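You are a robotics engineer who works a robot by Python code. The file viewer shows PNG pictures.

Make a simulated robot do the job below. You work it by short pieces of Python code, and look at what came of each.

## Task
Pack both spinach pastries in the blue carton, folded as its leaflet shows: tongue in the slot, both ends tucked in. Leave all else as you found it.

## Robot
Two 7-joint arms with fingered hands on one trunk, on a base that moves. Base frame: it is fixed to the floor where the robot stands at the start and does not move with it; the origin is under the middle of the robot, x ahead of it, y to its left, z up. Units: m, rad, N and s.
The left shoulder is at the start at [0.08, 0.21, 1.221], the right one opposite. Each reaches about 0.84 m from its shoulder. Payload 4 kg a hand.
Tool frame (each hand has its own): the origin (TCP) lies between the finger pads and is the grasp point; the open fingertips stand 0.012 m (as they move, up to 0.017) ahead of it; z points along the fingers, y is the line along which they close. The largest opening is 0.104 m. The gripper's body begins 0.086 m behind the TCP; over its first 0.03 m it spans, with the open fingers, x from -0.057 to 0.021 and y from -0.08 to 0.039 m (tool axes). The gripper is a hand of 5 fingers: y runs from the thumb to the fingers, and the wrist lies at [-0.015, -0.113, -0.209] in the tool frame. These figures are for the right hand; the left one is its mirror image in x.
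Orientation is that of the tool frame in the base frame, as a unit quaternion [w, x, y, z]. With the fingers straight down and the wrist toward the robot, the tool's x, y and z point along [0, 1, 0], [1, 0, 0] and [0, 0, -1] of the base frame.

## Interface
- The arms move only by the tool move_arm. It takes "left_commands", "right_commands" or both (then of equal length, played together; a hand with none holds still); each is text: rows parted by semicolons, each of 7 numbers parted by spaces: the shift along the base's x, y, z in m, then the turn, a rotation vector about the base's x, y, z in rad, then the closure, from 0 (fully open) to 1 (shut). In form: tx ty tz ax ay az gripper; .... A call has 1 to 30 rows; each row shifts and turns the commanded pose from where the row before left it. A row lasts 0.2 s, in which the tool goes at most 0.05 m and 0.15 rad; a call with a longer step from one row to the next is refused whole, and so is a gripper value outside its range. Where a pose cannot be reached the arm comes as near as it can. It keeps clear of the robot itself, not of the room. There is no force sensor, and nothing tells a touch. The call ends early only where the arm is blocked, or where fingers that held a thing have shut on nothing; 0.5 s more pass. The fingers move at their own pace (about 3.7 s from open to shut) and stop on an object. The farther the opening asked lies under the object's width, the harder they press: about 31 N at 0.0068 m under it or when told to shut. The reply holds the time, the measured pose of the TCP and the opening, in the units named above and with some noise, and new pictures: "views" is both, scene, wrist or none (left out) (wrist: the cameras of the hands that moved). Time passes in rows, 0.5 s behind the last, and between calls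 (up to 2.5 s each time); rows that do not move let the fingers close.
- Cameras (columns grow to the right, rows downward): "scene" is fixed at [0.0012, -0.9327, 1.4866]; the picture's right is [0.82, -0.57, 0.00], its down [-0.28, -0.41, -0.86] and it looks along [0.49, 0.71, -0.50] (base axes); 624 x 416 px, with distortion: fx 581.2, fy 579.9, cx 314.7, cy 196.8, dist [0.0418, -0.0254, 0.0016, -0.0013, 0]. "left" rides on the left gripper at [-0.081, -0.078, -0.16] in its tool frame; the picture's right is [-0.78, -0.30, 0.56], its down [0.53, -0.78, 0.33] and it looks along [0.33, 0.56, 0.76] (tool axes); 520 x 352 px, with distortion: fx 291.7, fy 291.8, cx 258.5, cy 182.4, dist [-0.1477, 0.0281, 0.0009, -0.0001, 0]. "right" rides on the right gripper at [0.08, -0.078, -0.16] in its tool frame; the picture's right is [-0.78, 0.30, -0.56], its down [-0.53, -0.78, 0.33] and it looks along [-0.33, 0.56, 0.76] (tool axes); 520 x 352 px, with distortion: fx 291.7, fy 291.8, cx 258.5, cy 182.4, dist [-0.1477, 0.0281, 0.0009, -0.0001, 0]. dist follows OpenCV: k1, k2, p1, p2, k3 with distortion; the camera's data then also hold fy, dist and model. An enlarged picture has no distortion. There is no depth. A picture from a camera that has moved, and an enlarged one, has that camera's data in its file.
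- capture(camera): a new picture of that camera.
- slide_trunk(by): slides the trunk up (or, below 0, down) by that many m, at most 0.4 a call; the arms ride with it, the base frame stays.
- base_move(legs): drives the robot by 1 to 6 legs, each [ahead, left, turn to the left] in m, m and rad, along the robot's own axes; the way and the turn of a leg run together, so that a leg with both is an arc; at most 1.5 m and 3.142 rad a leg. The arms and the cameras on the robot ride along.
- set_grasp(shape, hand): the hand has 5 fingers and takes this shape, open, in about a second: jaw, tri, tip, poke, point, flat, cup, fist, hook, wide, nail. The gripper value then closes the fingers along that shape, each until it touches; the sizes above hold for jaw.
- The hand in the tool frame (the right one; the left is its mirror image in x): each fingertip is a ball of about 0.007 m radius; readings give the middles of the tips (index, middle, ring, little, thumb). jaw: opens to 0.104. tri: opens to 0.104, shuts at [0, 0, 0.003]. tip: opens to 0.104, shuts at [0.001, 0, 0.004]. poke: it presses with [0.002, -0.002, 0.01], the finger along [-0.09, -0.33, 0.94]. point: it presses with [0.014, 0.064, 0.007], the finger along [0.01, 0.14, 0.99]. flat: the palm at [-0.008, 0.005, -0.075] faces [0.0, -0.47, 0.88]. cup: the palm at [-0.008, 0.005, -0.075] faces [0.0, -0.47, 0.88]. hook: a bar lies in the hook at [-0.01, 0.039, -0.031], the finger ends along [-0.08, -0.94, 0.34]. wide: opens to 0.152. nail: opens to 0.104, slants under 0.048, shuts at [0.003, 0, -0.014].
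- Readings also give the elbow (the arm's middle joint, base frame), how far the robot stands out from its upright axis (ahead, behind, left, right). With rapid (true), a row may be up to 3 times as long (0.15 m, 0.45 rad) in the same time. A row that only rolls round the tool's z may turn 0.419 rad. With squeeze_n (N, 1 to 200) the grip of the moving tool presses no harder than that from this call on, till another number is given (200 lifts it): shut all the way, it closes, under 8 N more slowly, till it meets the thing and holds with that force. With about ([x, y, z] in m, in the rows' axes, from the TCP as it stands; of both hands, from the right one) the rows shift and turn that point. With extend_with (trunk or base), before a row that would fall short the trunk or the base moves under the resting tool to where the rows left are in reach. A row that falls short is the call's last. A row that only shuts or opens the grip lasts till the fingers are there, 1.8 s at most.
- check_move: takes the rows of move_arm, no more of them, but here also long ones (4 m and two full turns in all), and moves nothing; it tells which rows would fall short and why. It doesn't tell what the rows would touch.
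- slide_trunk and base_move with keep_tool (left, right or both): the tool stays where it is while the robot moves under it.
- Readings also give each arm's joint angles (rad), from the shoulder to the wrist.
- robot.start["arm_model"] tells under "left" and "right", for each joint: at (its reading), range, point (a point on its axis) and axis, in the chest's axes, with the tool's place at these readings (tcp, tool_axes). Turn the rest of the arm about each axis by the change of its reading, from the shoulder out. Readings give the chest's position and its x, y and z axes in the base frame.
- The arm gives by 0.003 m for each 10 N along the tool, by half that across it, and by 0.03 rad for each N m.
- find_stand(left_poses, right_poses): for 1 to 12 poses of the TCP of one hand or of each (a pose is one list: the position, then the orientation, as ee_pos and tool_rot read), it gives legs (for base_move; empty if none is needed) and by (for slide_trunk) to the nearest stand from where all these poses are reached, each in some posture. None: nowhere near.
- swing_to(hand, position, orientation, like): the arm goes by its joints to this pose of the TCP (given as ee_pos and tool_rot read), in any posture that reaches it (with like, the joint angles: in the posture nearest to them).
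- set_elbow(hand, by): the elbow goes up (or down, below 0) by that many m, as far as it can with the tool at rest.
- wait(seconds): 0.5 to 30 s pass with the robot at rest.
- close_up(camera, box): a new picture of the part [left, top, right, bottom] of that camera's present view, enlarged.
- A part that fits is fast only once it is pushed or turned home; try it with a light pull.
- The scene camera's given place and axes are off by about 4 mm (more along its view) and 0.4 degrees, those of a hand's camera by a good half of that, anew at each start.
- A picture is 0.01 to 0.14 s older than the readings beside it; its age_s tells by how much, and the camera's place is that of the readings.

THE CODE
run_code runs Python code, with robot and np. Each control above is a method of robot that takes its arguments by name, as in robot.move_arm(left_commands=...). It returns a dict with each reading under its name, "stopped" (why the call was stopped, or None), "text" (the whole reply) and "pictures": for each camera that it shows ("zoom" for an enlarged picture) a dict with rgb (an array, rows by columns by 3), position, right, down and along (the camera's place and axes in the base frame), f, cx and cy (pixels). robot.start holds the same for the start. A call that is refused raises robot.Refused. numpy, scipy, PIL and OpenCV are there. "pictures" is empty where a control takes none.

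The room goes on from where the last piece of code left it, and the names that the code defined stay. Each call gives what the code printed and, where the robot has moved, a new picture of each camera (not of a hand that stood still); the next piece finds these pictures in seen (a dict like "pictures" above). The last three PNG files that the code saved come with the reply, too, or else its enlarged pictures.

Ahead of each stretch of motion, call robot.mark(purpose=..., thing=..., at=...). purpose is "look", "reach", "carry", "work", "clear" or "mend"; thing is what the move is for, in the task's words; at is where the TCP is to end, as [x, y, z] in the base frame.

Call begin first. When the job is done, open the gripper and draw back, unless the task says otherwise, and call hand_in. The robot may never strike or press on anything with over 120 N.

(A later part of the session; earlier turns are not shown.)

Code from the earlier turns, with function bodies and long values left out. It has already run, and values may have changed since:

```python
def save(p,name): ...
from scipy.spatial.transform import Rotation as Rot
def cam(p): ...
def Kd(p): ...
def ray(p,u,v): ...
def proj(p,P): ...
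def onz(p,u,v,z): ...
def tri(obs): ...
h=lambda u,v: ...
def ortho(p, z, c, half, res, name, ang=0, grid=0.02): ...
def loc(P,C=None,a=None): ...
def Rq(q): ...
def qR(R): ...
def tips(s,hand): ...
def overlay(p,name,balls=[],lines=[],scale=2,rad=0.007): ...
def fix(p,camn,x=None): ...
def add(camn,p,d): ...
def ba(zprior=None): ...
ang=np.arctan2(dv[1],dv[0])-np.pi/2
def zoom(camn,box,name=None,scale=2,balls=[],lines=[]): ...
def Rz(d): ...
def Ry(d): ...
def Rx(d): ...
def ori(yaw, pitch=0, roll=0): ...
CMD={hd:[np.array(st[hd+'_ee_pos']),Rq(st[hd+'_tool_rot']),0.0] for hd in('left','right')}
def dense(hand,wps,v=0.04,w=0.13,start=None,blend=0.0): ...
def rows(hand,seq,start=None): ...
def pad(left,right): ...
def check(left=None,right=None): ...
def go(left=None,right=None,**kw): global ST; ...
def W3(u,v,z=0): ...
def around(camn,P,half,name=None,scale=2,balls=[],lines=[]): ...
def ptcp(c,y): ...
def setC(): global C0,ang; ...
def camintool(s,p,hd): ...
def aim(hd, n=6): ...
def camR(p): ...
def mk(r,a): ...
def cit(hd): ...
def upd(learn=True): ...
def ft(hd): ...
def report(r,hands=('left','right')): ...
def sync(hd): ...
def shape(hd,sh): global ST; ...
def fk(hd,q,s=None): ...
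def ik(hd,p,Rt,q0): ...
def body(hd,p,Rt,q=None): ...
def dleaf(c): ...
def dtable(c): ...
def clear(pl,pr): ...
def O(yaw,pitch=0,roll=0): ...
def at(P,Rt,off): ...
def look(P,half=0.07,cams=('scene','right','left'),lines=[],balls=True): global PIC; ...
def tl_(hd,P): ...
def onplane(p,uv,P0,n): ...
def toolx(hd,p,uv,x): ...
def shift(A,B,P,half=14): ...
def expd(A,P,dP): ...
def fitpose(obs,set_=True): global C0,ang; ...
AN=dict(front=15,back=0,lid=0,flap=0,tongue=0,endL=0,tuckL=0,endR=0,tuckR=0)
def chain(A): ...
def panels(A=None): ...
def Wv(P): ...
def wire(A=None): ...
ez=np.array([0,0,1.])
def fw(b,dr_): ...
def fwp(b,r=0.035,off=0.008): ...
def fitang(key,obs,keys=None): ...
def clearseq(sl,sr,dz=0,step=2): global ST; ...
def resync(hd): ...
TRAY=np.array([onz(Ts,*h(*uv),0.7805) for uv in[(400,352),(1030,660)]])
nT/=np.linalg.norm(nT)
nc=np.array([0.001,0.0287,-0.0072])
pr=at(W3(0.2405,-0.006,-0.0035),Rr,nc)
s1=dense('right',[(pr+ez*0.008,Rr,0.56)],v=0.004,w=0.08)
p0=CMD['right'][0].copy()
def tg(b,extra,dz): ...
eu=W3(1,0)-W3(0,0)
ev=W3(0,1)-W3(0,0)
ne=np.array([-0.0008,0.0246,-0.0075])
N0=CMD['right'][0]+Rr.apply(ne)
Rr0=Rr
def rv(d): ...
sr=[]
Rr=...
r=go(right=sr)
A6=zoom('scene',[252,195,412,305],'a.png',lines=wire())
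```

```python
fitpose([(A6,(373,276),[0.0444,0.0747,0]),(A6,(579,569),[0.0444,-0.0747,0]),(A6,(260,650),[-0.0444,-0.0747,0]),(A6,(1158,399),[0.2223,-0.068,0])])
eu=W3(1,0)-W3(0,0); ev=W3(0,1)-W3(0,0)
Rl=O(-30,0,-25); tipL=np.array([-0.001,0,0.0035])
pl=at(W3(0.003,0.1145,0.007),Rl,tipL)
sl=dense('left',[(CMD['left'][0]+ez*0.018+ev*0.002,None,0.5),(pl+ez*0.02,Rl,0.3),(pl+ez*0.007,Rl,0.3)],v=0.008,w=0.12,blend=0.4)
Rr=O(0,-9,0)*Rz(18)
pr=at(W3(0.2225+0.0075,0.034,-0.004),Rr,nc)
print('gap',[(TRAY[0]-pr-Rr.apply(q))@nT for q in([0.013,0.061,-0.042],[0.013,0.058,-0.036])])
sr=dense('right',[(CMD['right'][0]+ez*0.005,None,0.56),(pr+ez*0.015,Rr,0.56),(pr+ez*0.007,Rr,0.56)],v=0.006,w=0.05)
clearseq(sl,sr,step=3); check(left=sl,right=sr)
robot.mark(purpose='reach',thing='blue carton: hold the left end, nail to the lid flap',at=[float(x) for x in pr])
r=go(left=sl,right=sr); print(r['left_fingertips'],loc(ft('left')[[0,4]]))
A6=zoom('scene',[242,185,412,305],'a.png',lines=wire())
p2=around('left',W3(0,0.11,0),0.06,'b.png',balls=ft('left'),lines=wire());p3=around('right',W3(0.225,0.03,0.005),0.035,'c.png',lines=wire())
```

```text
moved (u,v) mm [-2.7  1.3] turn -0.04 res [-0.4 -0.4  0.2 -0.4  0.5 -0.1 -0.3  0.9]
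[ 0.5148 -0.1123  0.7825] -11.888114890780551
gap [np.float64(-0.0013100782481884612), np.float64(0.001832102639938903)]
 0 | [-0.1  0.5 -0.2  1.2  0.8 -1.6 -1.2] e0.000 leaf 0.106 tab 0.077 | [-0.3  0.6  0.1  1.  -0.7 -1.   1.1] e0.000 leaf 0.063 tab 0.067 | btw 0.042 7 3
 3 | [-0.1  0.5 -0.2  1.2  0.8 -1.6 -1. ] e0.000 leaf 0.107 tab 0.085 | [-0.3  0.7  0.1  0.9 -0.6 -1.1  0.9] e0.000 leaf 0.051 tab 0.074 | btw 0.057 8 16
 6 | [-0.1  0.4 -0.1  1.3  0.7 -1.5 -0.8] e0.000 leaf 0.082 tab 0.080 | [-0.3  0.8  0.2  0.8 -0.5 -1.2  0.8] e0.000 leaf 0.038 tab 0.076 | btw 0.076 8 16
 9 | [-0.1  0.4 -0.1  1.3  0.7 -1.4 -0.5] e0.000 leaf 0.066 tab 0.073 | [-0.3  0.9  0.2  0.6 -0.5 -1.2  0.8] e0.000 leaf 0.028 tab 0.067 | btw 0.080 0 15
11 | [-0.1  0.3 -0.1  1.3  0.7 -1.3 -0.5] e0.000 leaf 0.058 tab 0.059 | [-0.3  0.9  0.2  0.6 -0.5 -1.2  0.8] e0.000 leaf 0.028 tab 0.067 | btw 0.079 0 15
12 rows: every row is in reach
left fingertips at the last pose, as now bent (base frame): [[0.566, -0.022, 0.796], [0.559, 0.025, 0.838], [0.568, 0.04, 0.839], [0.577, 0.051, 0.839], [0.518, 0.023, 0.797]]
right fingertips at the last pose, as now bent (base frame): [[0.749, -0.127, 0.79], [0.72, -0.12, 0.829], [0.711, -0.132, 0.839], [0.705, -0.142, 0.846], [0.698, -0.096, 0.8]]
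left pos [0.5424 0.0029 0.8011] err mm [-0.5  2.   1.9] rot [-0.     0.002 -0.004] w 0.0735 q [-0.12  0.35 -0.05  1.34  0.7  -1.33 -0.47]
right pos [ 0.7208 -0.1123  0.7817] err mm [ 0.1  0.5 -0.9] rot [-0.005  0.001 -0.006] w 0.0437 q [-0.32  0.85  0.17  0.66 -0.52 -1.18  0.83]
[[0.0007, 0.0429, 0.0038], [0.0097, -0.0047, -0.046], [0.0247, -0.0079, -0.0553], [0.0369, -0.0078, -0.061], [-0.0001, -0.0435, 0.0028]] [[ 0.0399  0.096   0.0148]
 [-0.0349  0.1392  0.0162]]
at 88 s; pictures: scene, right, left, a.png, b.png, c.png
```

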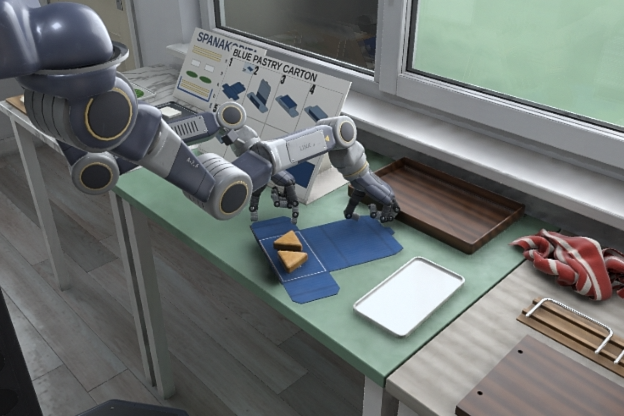

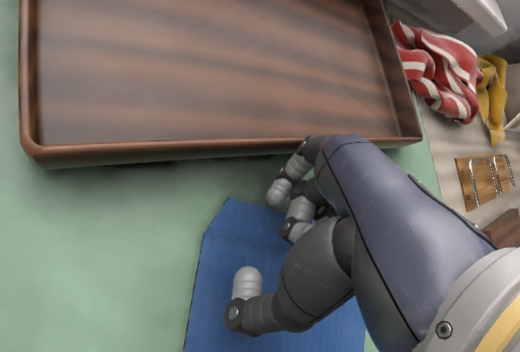

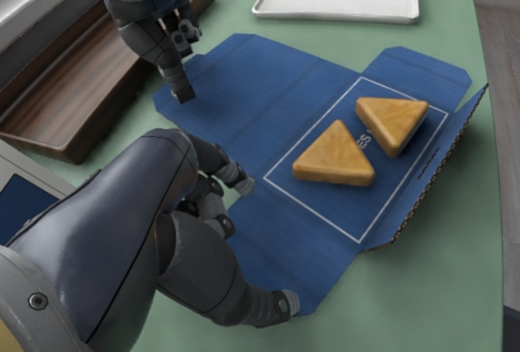

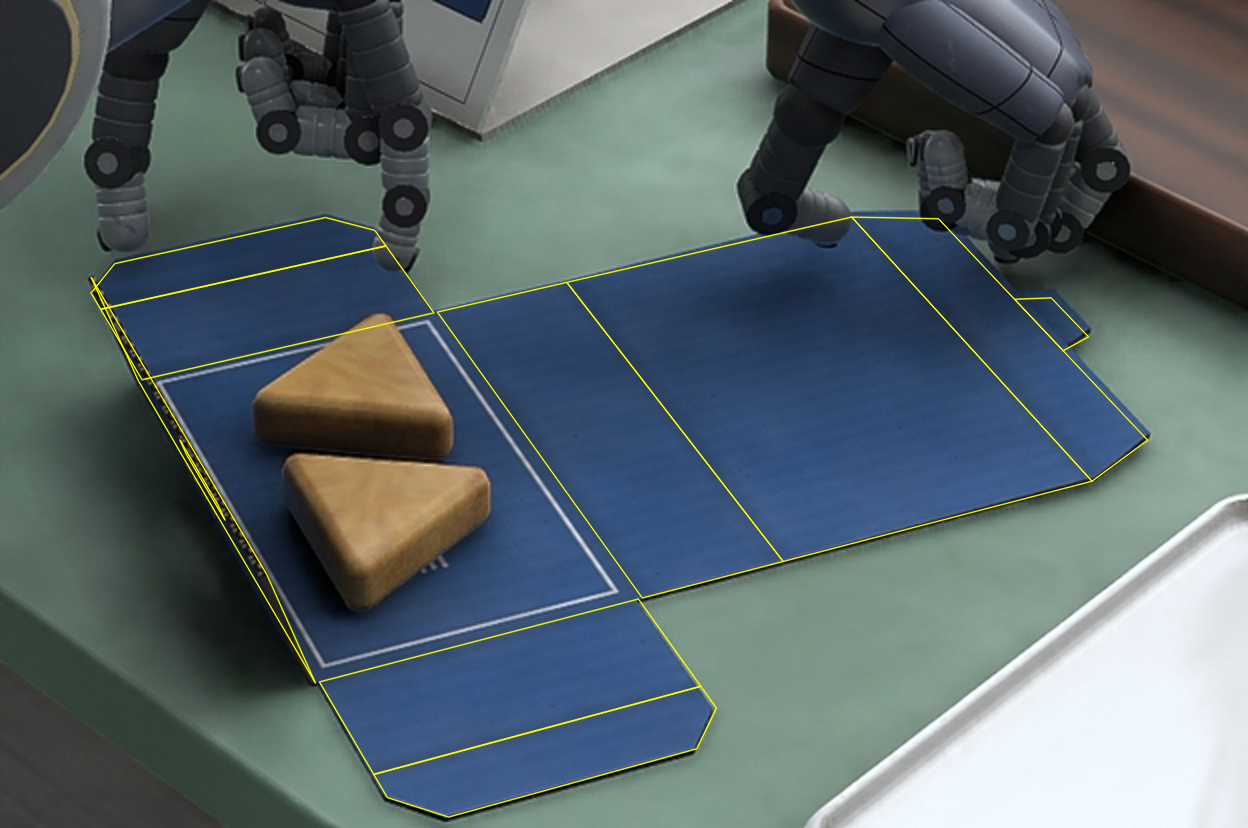

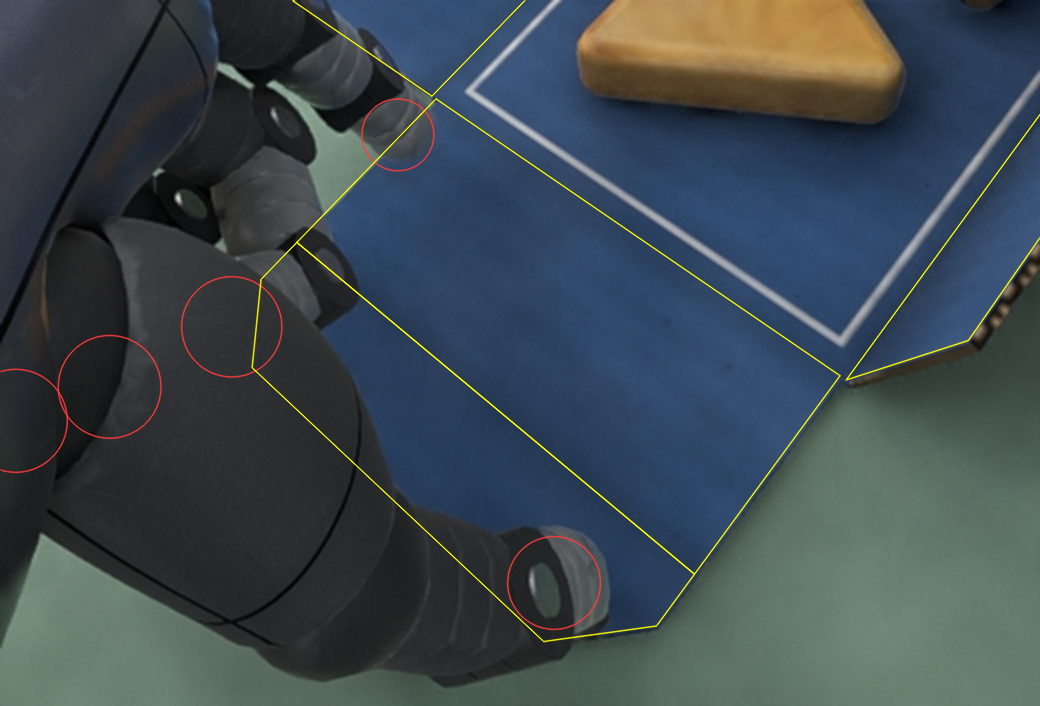

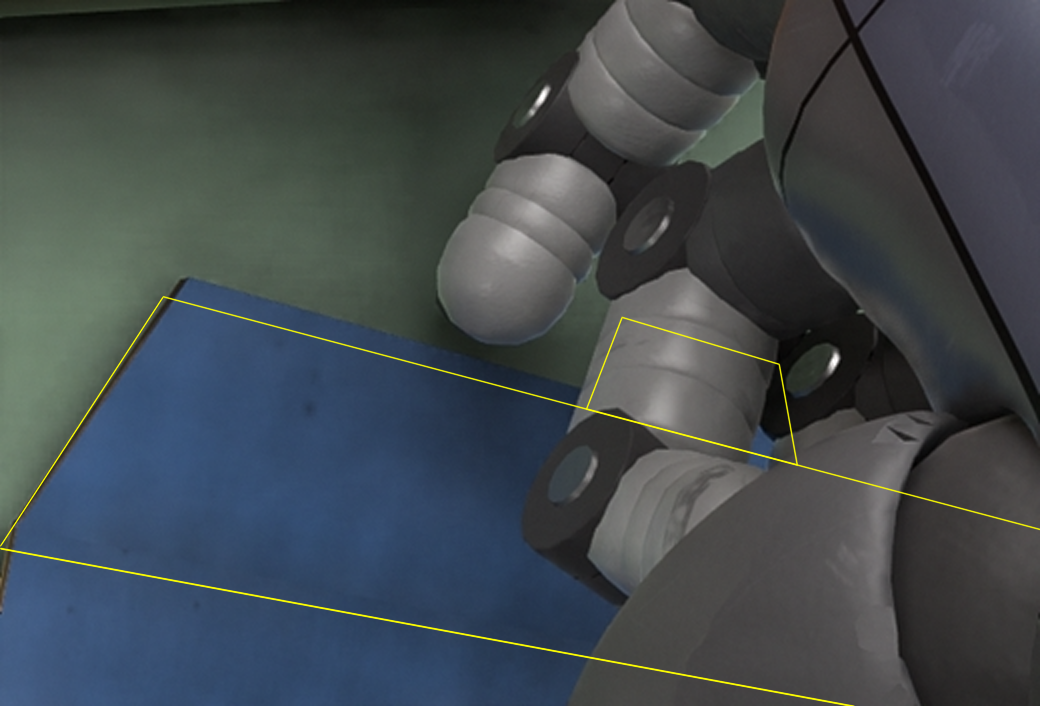

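```python
p2=zoom('left',[110,0,230,110],'a.png'); p3=zoom('right',[250,110,350,215],'b.png'); p4=around('scene',W3(0.25,0.03,0.02),0.035,'c.png')
```

```text
at 88 s; pictures: a.png, b.png, c.png
```

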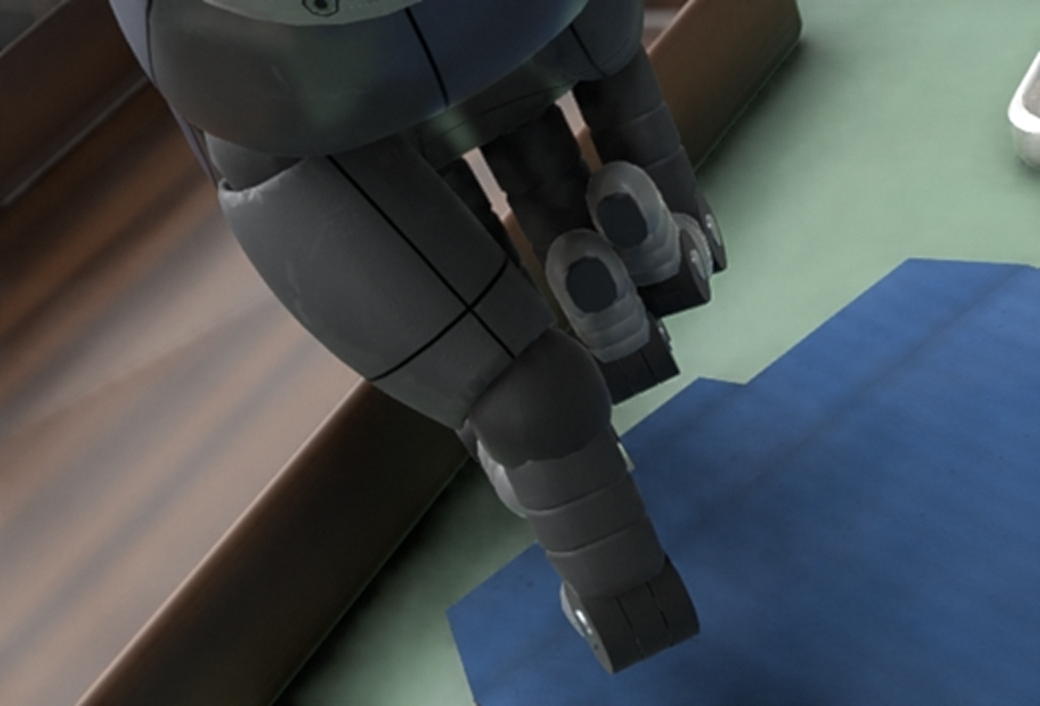

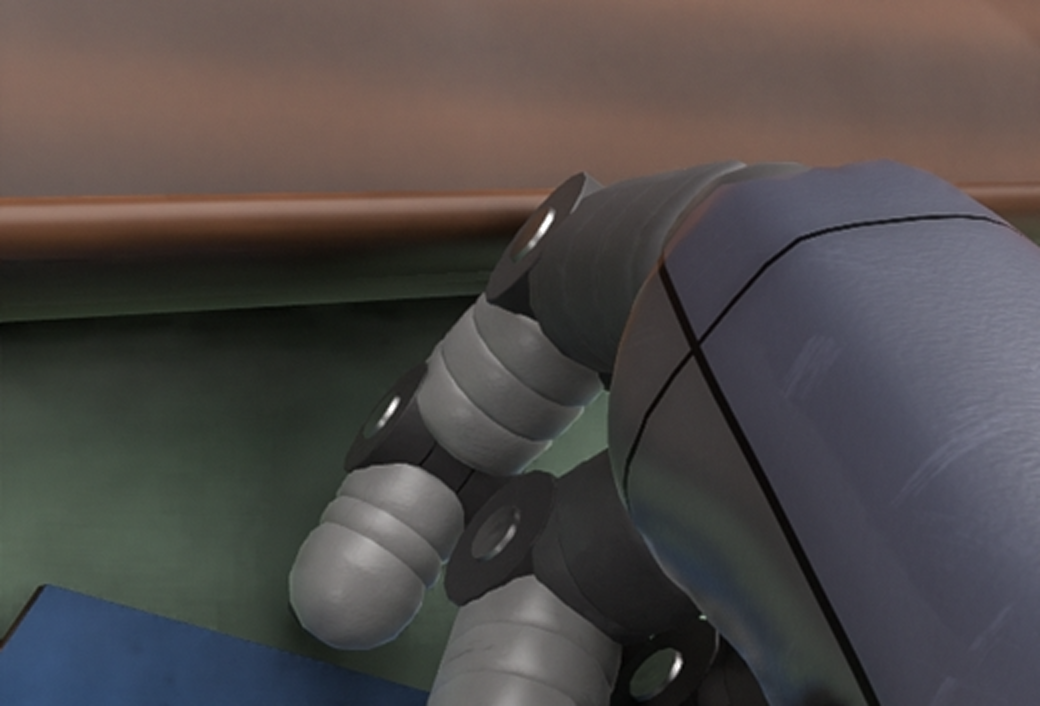

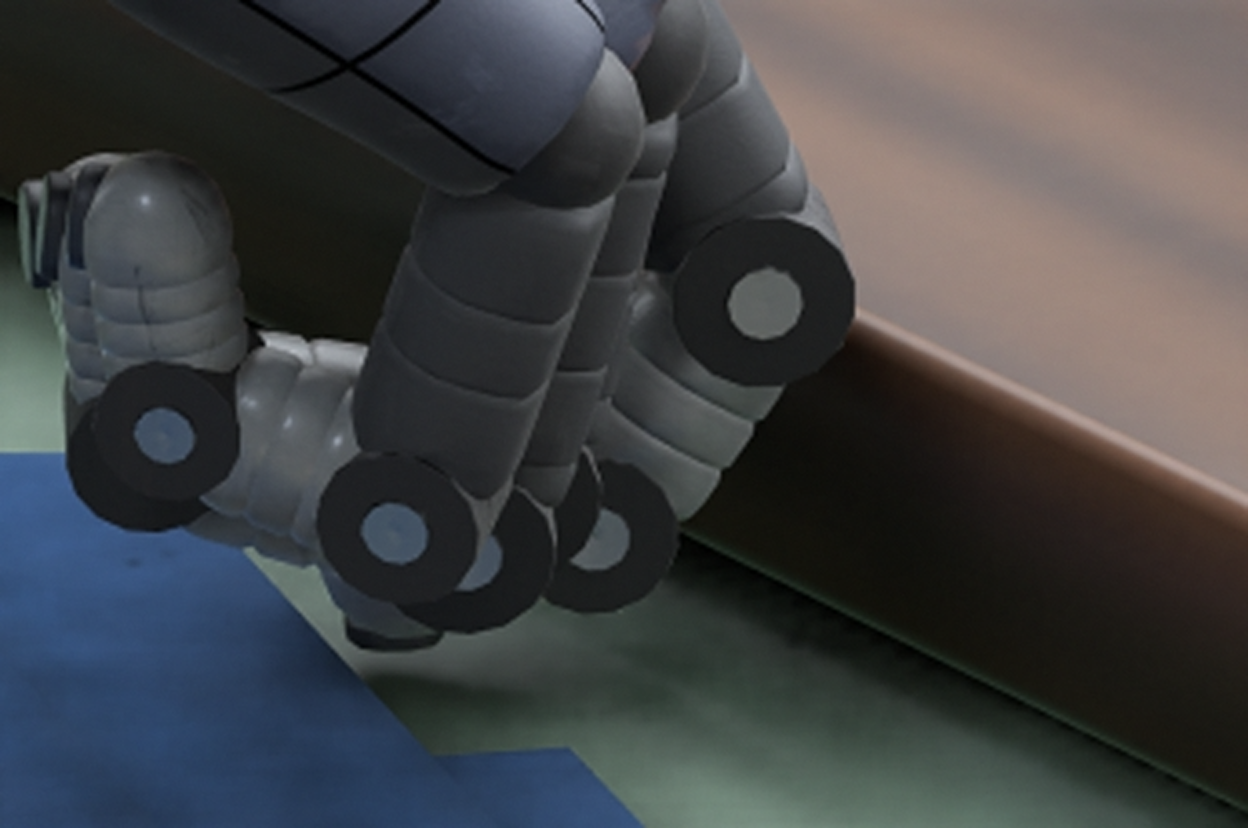

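```python
pl=at(W3(0.0035,0.1125,0.003),Rl,tipL)
sl=dense('left',[(pl+ez*0.006,Rl,0.3),(pl,Rl,0.3)],v=0.0025)
pr=at(W3(0.2225+0.0068,0.030,-0.0035),Rr,nc)
s1=dense('right',[(pr+ez*0.005,Rr,0.56),(pr,Rr,0.56)],v=0.0022); sr=s1+dense('right',[(pr-eu*0.005,Rr,0.56)],v=0.0017,start=s1[-1])
robot.mark(purpose='reach',thing='blue carton: lid flap edge',at=[float(x) for x in sr[-1][0]])
r=go(left=sl,right=sr); print(r['left_fingertips'],loc(ft('left')[[0,4]]),r['right_fingertips'][0])
A7=zoom('scene',[242,185,412,305],'a.png',lines=wire()); print(shift(A6,A7,W3(0.044,-0.075)),shift(A6,A7,W3(0.222,-0.068)))
p4=around('scene',W3(0.225,0.03,0.005),0.02,'b.png');p3=around('right',W3(0.225,0.03,0.005),0.03,'c.png')
```

```text
left pos [ 0.5437 -0.0001  0.7941] err mm [0.7 1.1 5.9] rot [-0.     0.001 -0.003] w 0.073 q [-0.12  0.35 -0.05  1.31  0.7  -1.3  -0.49]
right pos [ 0.7162 -0.1167  0.7767] err mm [ 1.9 -1.1  0.5] rot [-0.003 -0.006 -0.004] w 0.0453 q [-0.32  0.82  0.17  0.69 -0.52 -1.17  0.82]
[[0.0007, 0.0429, 0.0038], [0.0097, -0.0047, -0.046], [0.0247, -0.0079, -0.0553], [0.0369, -0.0078, -0.061], [-0.0005, -0.045, 0.0031]] [[ 0.0418  0.0934  0.0078]
 [-0.0346  0.1368  0.009 ]] [0.0006, 0.0315, -0.0143]
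(array([0., 0.]), 1.0) (array([-0.15,  0.45]), 0.99)
at 90 s; pictures: scene, right, left, a.png, b.png, c.png
```

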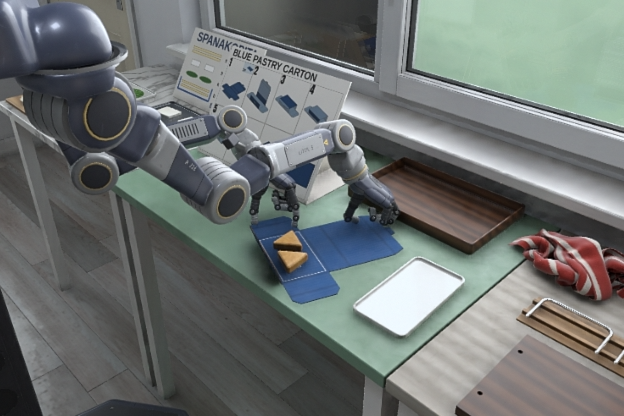

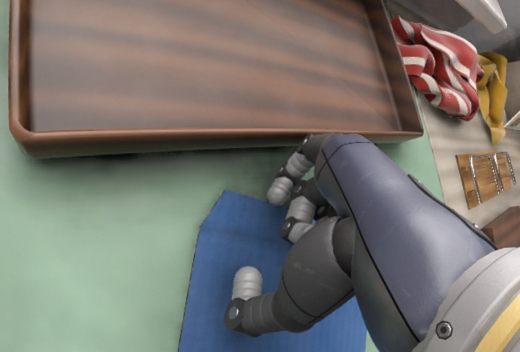

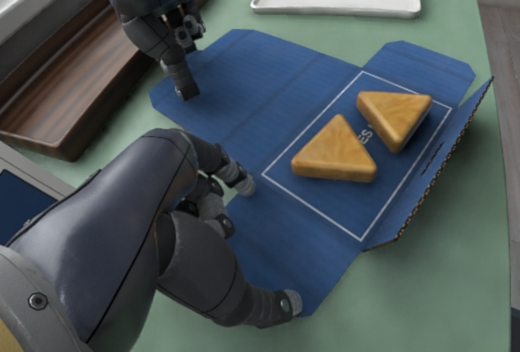

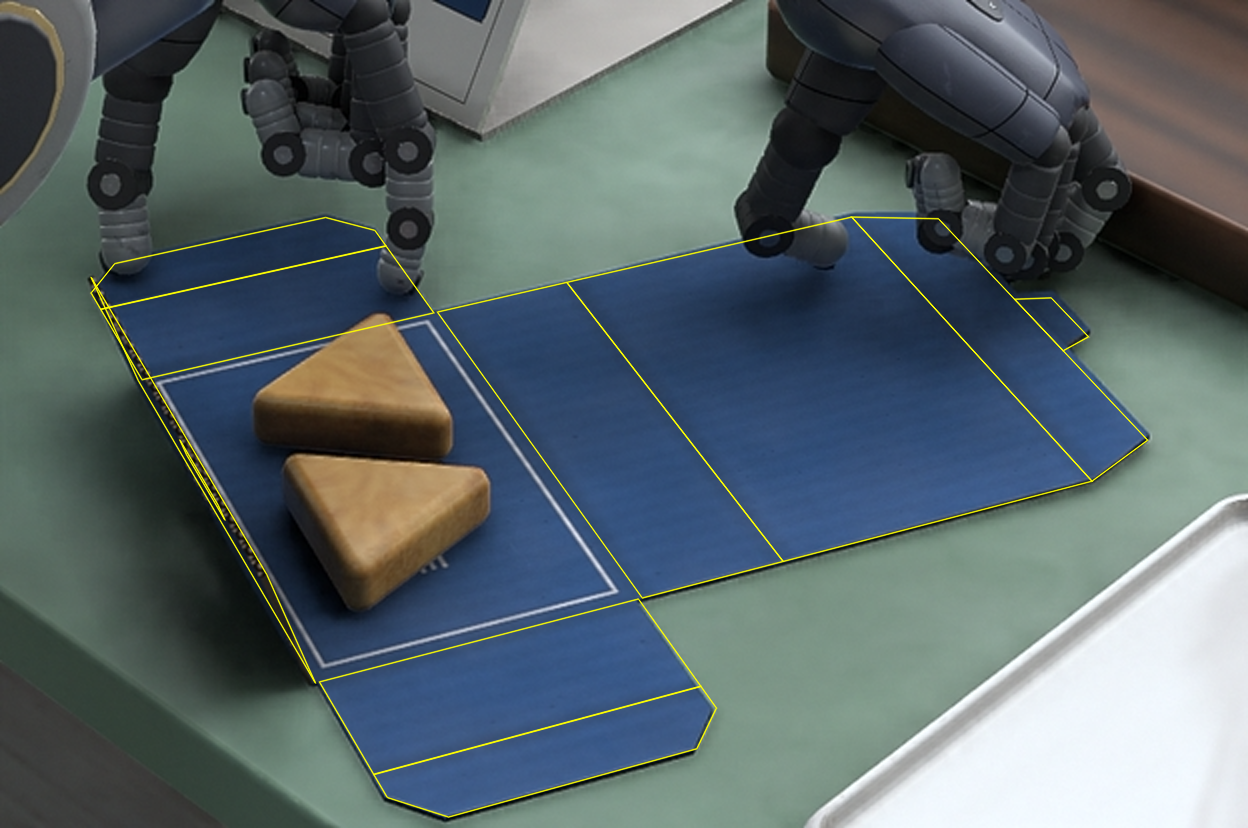

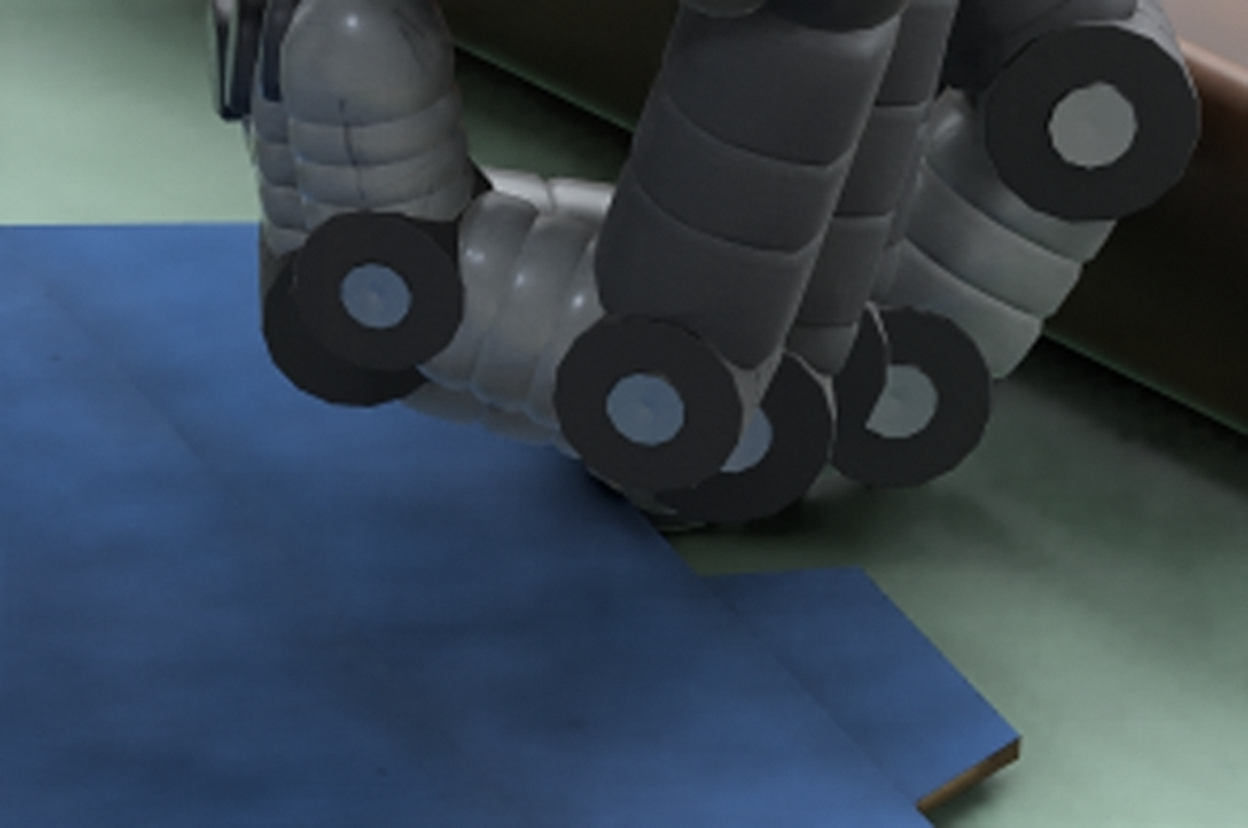

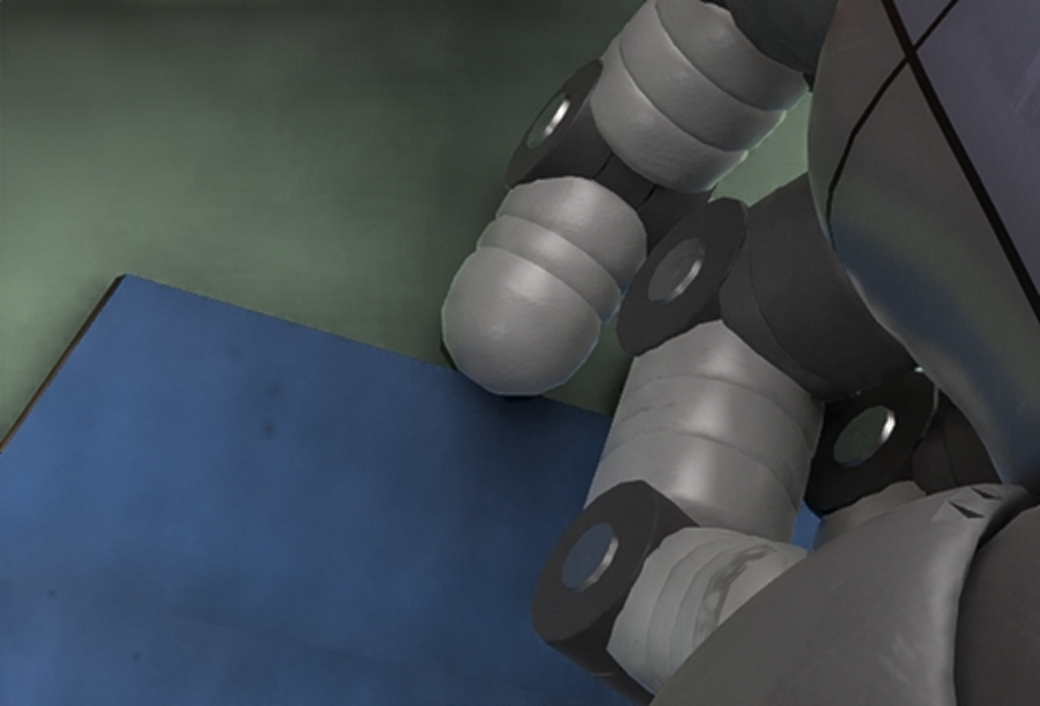

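```python
from scipy.optimize import minimize
Lk=np.array([44.7,102.2,27.0])
def tip2(a):
    c=np.cumsum(np.radians(a)); return np.array([Lk@np.cos(c),Lk@np.sin(c)])
def eq(target,rest,a0,G=0.08):
    # energy in units of K (N mm per degree); G = weight of the chain / K
    def E(a):
        d=a-rest; e=np.where(abs(d)<55,0.5*d*d,55*abs(d)-0.5*55*55+0.001*(abs(d)-55)**2).sum()*np.pi/180
        c=np.cumsum(np.radians(a)); z=np.cumsum(Lk*np.sin(c))-0.5*Lk*np.sin(c); return e+G*(z@Lk)/Lk.sum()
    s=minimize(E,a0,constraints={'type':'eq','fun':lambda a:tip2(a)-target},method='SLSQP',options={'ftol':1e-11,'maxiter':300}); a=s.x
    J=np.array([(tip2(a+d)-tip2(a-d))/2e-3 for d in np.eye(3)*1e-3]); g=np.array([(E(a+d)-E(a-d))/2e-3 for d in np.eye(3)*1e-3])
    return a,np.linalg.lstsq(J,g,rcond=None)[0]
for f in(1.3,1.8):
    a=np.array([1,1,1.]); rest=np.zeros(3)
    for b in(4,8,14,22,32,45,60,75,90,105,120,135,150):
        th=f*0.45*b; r_=np.linalg.norm(tip2(np.array([0,min(th,80),0.3*min(th,80)])))
        e=np.array([np.cos(np.radians(b)),np.sin(np.radians(b))])
        a,F=eq(r_*e,rest,a); rest=np.maximum(rest,a-55)
        print(f,b,round(r_,1),a.round(0),'N %.2f T %.2f'%(-F@e,F@[-e[1],e[0]]))
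```

```text
1.3 4 173.9 [2. 2. 1.] N -0.50 T 0.05
1.3 8 173.8 [4. 5. 2.] N 0.02 T 0.06
1.3 14 173.5 [8. 8. 3.] N 0.24 T 0.08
1.3 22 172.9 [12. 13.  4.] N 0.34 T 0.11
1.3 32 171.8 [17. 19.  5.] N 0.40 T 0.14
1.3 45 169.8 [24. 27.  7.] N 0.44 T 0.17
1.3 60 166.6 [32. 36.  9.] N 0.46 T 0.22
1.3 75 162.6 [40. 45. 11.] N 0.47 T 0.26
1.3 90 157.8 [47. 54. 13.] N 0.48 T 0.31
1.3 105 152.3 [54. 64. 12.] N 0.26 T 0.36
1.3 120 146.2 [61. 74. 11.] N 0.18 T 0.37
1.3 135 139.4 [68. 83. 11.] N 0.13 T 0.38
1.3 150 138.6 [82. 85. 11.] N 0.14 T 0.37
1.8 4 173.8 [2. 3. 1.] N 0.30 T 0.05
1.8 8 173.6 [3. 6. 3.] N 0.68 T 0.06
1.8 14 173.1 [ 5. 11.  4.] N 0.84 T 0.07
1.8 22 172.0 [ 8. 17.  6.] N 0.92 T 0.08
1.8 32 169.9 [12. 25.  9.] N 0.97 T 0.10
1.8 45 166.1 [16. 36. 12.] N 1.01 T 0.13
1.8 60 160.1 [21. 48. 16.] N 1.05 T 0.16
1.8 75 152.8 [26. 61. 17.] N 0.94 T 0.19
1.8 90 144.2 [29. 76. 15.] N 0.71 T 0.21
1.8 105 138.6 [37. 84. 13.] N 0.48 T 0.27
1.8 120 138.6 [52. 85. 11.] N 0.18 T 0.37
1.8 135 138.6 [67. 85. 11.] N 0.12 T 0.38
1.8 150 138.6 [82. 85. 11.] N 0.14 T 0.37
at 90 s; pictures: none, as the robot has not moved
```

```python
N0=CMD['right'][0]+Rr.apply(ne); n0=loc(N0); print(n0); Rr0=Rr
def lidpt(b,r_,yaw=0,pitch=0,v=None):
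    Rq_=rv(pitch)*Rz(yaw)*Rr0; b=np.radians(b)
    return (at(W3(0.0497+r_*np.cos(b),n0[1] if v is None else v,-0.002+r_*np.sin(b)),Rq_,ne),Rq_,0.56)
r0=n0[0]-0.0497; print(r0)
sr=[lidpt(-0.4,r0-0.001)]+[lidpt(b,r0-d) for b,d in[(0.4,.0012),(1.5,.0013),(3.5,.0014),(7,.0016),(12,.002),(18,.0026),(25,.0035),(32,.005)]]
check(right=sr); clearseq(None,sr,step=4)
robot.mark(purpose='work',thing='blue carton: raise the back wall and lid',at=[float(x) for x in sr[-1][0]])
r=go(right=sr); print(r['right_fingertips'][0])
AN.update(back=9,lid=29,flap=10)
A7=zoom('scene',[242,165,432,305],'a.png',lines=wire())
p4=around('scene',ft('right')[0],0.025,'b.png');p3=around('right',ft('right')[0],0.03,'c.png')
```

```text
[ 0.2199  0.0296 -0.0025]
0.170246223398404
9 rows: every row is in reach
right fingertips at the last pose, as now bent (base frame): [[0.714, -0.124, 0.873], [0.684, -0.116, 0.911], [0.675, -0.129, 0.92], [0.67, -0.138, 0.927], [0.662, -0.093, 0.881]]
 0 | [-0.1  0.3 -0.1  1.3  0.7 -1.3 -0.5] e0.000 leaf 0.053 tab 0.048 | [-0.3  0.8  0.2  0.7 -0.5 -1.2  0.8] e0.000 leaf 0.031 tab 0.060 | btw 0.079 0 15
 4 | [-0.1  0.3 -0.1  1.3  0.7 -1.3 -0.5] e0.000 leaf 0.053 tab 0.048 | [-0.3  0.8  0.2  0.8 -0.5 -1.2  0.8] e0.000 leaf 0.038 tab 0.082 | btw 0.080 0 15
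 8 | [-0.1  0.3 -0.1  1.3  0.7 -1.3 -0.5] e0.000 leaf 0.053 tab 0.048 | [-0.4  0.8  0.2  1.1 -0.5 -1.5  0.7] e0.000 leaf 0.079 tab 0.149 | btw 0.082 0 15
right pos [ 0.6859 -0.1098  0.8644] err mm [ 1.1 -0.5  0.2] rot [-0.003 -0.003 -0.005] w 0.0451 q [-0.38  0.78  0.17  1.06 -0.49 -1.48  0.71]
[0.0014, 0.0292, -0.0149]
at 92 s; pictures: scene, right, a.png, b.png, c.png
```

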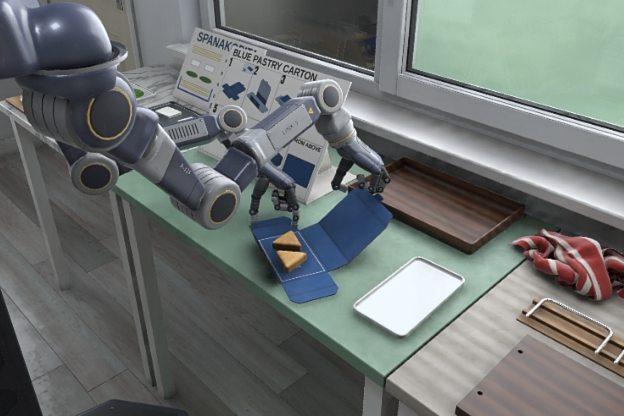

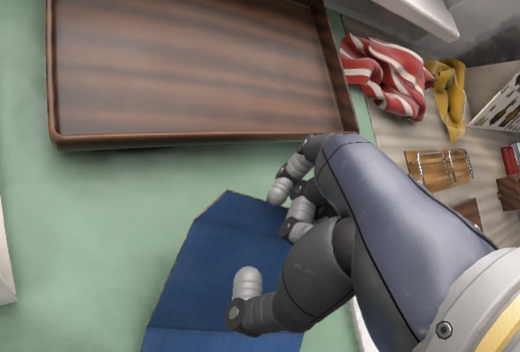

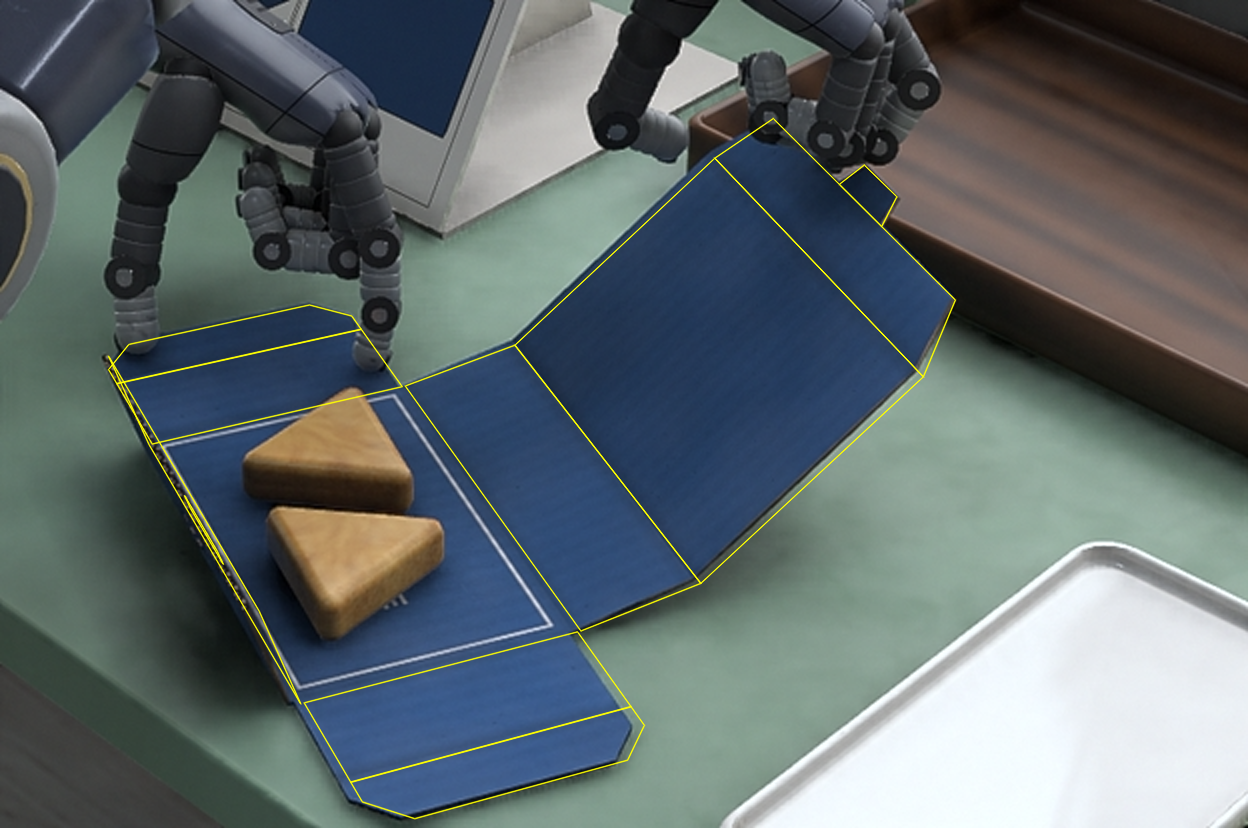

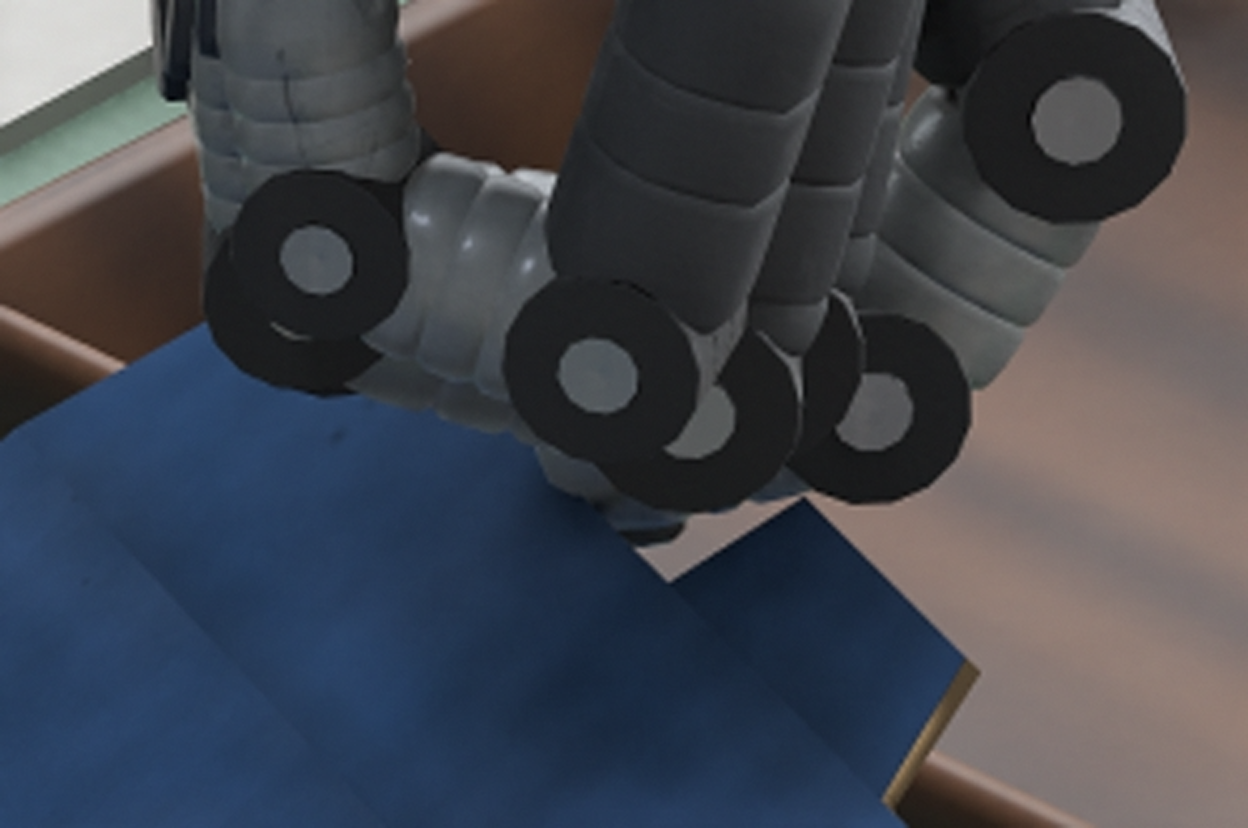

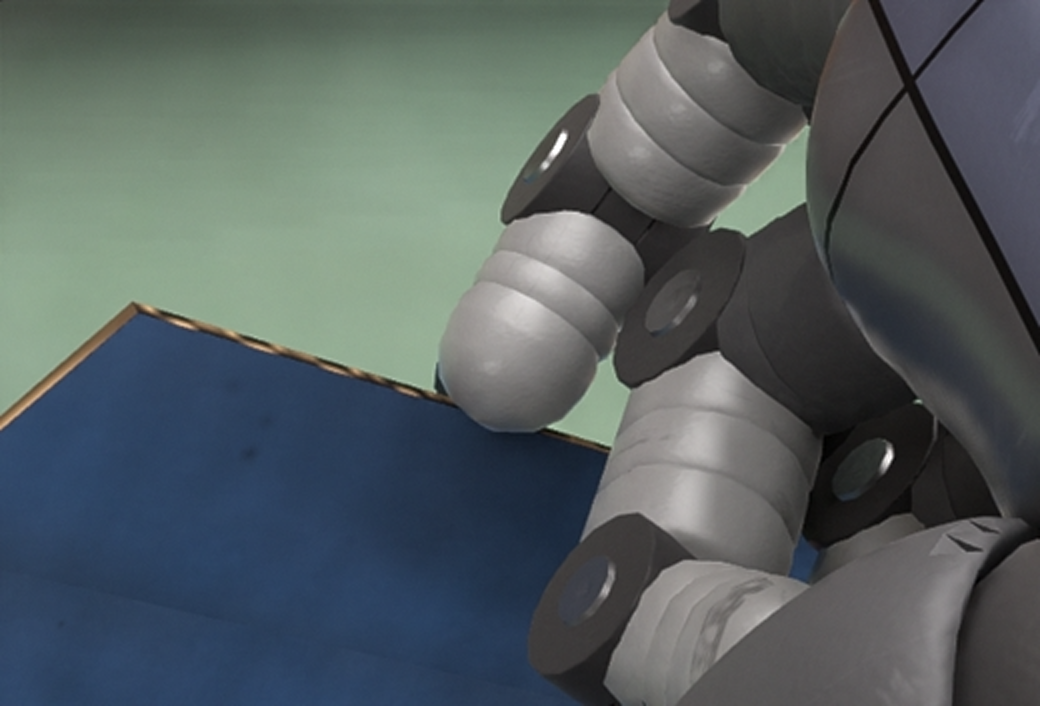

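```python
fitpose([(A7,(395,396),[0.0444,0.0747,0]),(A7,(552,625),[0.0444,-0.0747,0]),(A7,(300,687),[-0.0444,-0.0747,0])],set_=False)
path=[(38,.1635,2),(46,.161,5),(55,.157,8),(65,.152,11),(76,.146,14),(88,.139,17),(100,.133,20),(112,.130,23),(124,.130,26),(136,.132,28),(147,.136,30),(155,.139,30),(160,.140,30)]
sr=[lidpt(b,r_,y) for b,r_,y in path]
check(right=sr); clearseq(None,sr,step=2)
a=np.array([9,29,10.]); rest=np.zeros(3)
for b,r_,y in path:
    e=np.array([np.cos(np.radians(b)),np.sin(np.radians(b))]); a,F=eq(r_*1000*e,rest,a); rest=np.maximum(rest,a-55); print(b,a.round(0),np.degrees(np.arctan2(-F[1],-F[0])).round(0),np.linalg.norm(F).round(2))
```

```text
moved (u,v) mm [-1.8  0.5] turn -0.91 res [-0.  -0.7 -0.1  0.3  0.1  0.3]
13 rows: every row is in reach
right fingertips at the last pose, as now bent (base frame): [[0.447, -0.064, 0.834], [0.418, -0.072, 0.871], [0.417, -0.088, 0.88], [0.417, -0.098, 0.888], [0.388, -0.064, 0.842]]
 0 | [-0.1  0.3 -0.1  1.3  0.7 -1.3 -0.5] e0.000 leaf 0.053 tab 0.048 | [-0.4  0.8  0.2  1.1 -0.5 -1.5  0.6] e0.000 leaf 0.096 tab 0.162 | btw 0.085 0 15
 2 | [-0.1  0.3 -0.1  1.3  0.7 -1.3 -0.5] e0.000 leaf 0.053 tab 0.048 | [-0.4  0.7  0.2  1.4 -0.4 -1.7  0.5] e0.000 leaf 0.149 tab 0.158 | btw 0.095 0 15
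 4 | [-0.1  0.3 -0.1  1.3  0.7 -1.3 -0.5] e0.000 leaf 0.053 tab 0.048 | [-0.5  0.5  0.1  1.6 -0.4 -1.8  0.4] e0.000 leaf 0.183 tab 0.159 | btw 0.077 0 0
 6 | [-0.1  0.3 -0.1  1.3  0.7 -1.3 -0.5] e0.000 leaf 0.053 tab 0.048 | [-0.5  0.4  0.1  1.8 -0.3 -1.8  0.4] e0.000 leaf 0.207 tab 0.177 | btw 0.046 0 0
 8 | [-0.1  0.3 -0.1  1.3  0.7 -1.3 -0.5] e0.000 leaf 0.053 tab 0.048 | [-0.6  0.2  0.1  2.  -0.3 -1.8  0.4] e0.000 leaf 0.226 tab 0.169 | btw 0.039 0 0
10 | [-0.1  0.3 -0.1  1.3  0.7 -1.3 -0.5] e0.000 leaf 0.053 tab 0.048 | [-0.6  0.   0.   2.  -0.3 -1.6  0.5] e0.000 leaf 0.239 tab 0.136 | btw 0.052 0 0
12 | [-0.1  0.3 -0.1  1.3  0.7 -1.3 -0.5] e0.000 leaf 0.053 tab 0.048 | [-0.6 -0.1 -0.   2.  -0.3 -1.5  0.6] e0.000 leaf 0.239 tab 0.109 | btw 0.059 0 0
38 [ 5. 40. 18.] 35.0 1.41
46 [ 9. 45. 18.] 42.0 1.35
55 [12. 52. 21.] 50.0 1.34
65 [15. 62. 19.] 59.0 1.19
76 [18. 72. 17.] 68.0 1.0
88 [21. 83. 15.] 77.0 0.84
100 [25. 91. 14.] 84.0 0.71
112 [34. 96. 13.] 84.0 0.55
124 [45. 96. 11.] 69.0 0.42
136 [60. 94. 10.] 48.0 0.4
147 [76. 89.  9.] 48.0 0.39
155 [87. 85.  8.] 47.0 0.39
160 [93. 84.  8.] 49.0 0.39
at 92 s; pictures: scene
```

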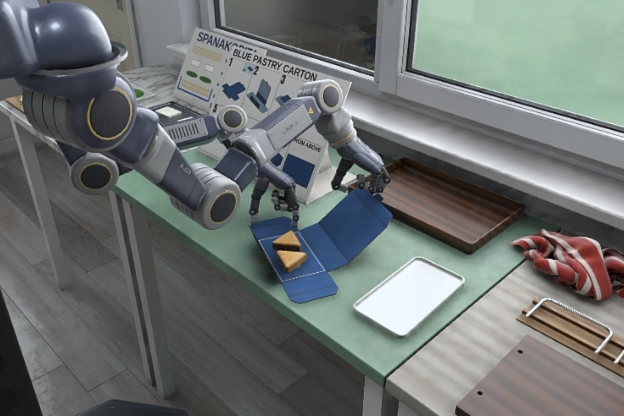

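```python
path=[(38,.1645,2),(46,.1625,5),(55,.159,8),(65,.154,11),(76,.147,14),(88,.140,17),(100,.134,20),(112,.132,23),(124,.1315,26),(135,.1315,28),(144,.132,30),(150,.133,30),(154,.134,30)]
sr=[lidpt(b,r_,y) for b,r_,y in path]
robot.mark(purpose='work',thing='blue carton: back wall up, lid over',at=[float(x) for x in sr[-1][0]])
r=go(right=sr); print(r['right_fingertips'][0])
AN.update(back=85,lid=91,flap=10)
A7=zoom('scene',[222,195,372,305],'a.png',lines=wire())
p4=around('left',W3(-0.03,0.04,0.03),0.07,'b.png');p3=around('right',ft('right')[0],0.04,'c.png')
```

```text
right pos [ 0.4258 -0.0693  0.8336] err mm [-0.4 -1.  -1.8] rot [-0.    -0.003 -0.005] w 0.0444 q [-0.62 -0.04  0.    2.02 -0.32 -1.58  0.54]
[0.0015, 0.0299, -0.0137]
at 95 s; pictures: scene, right, left, a.png, b.png, c.png
```

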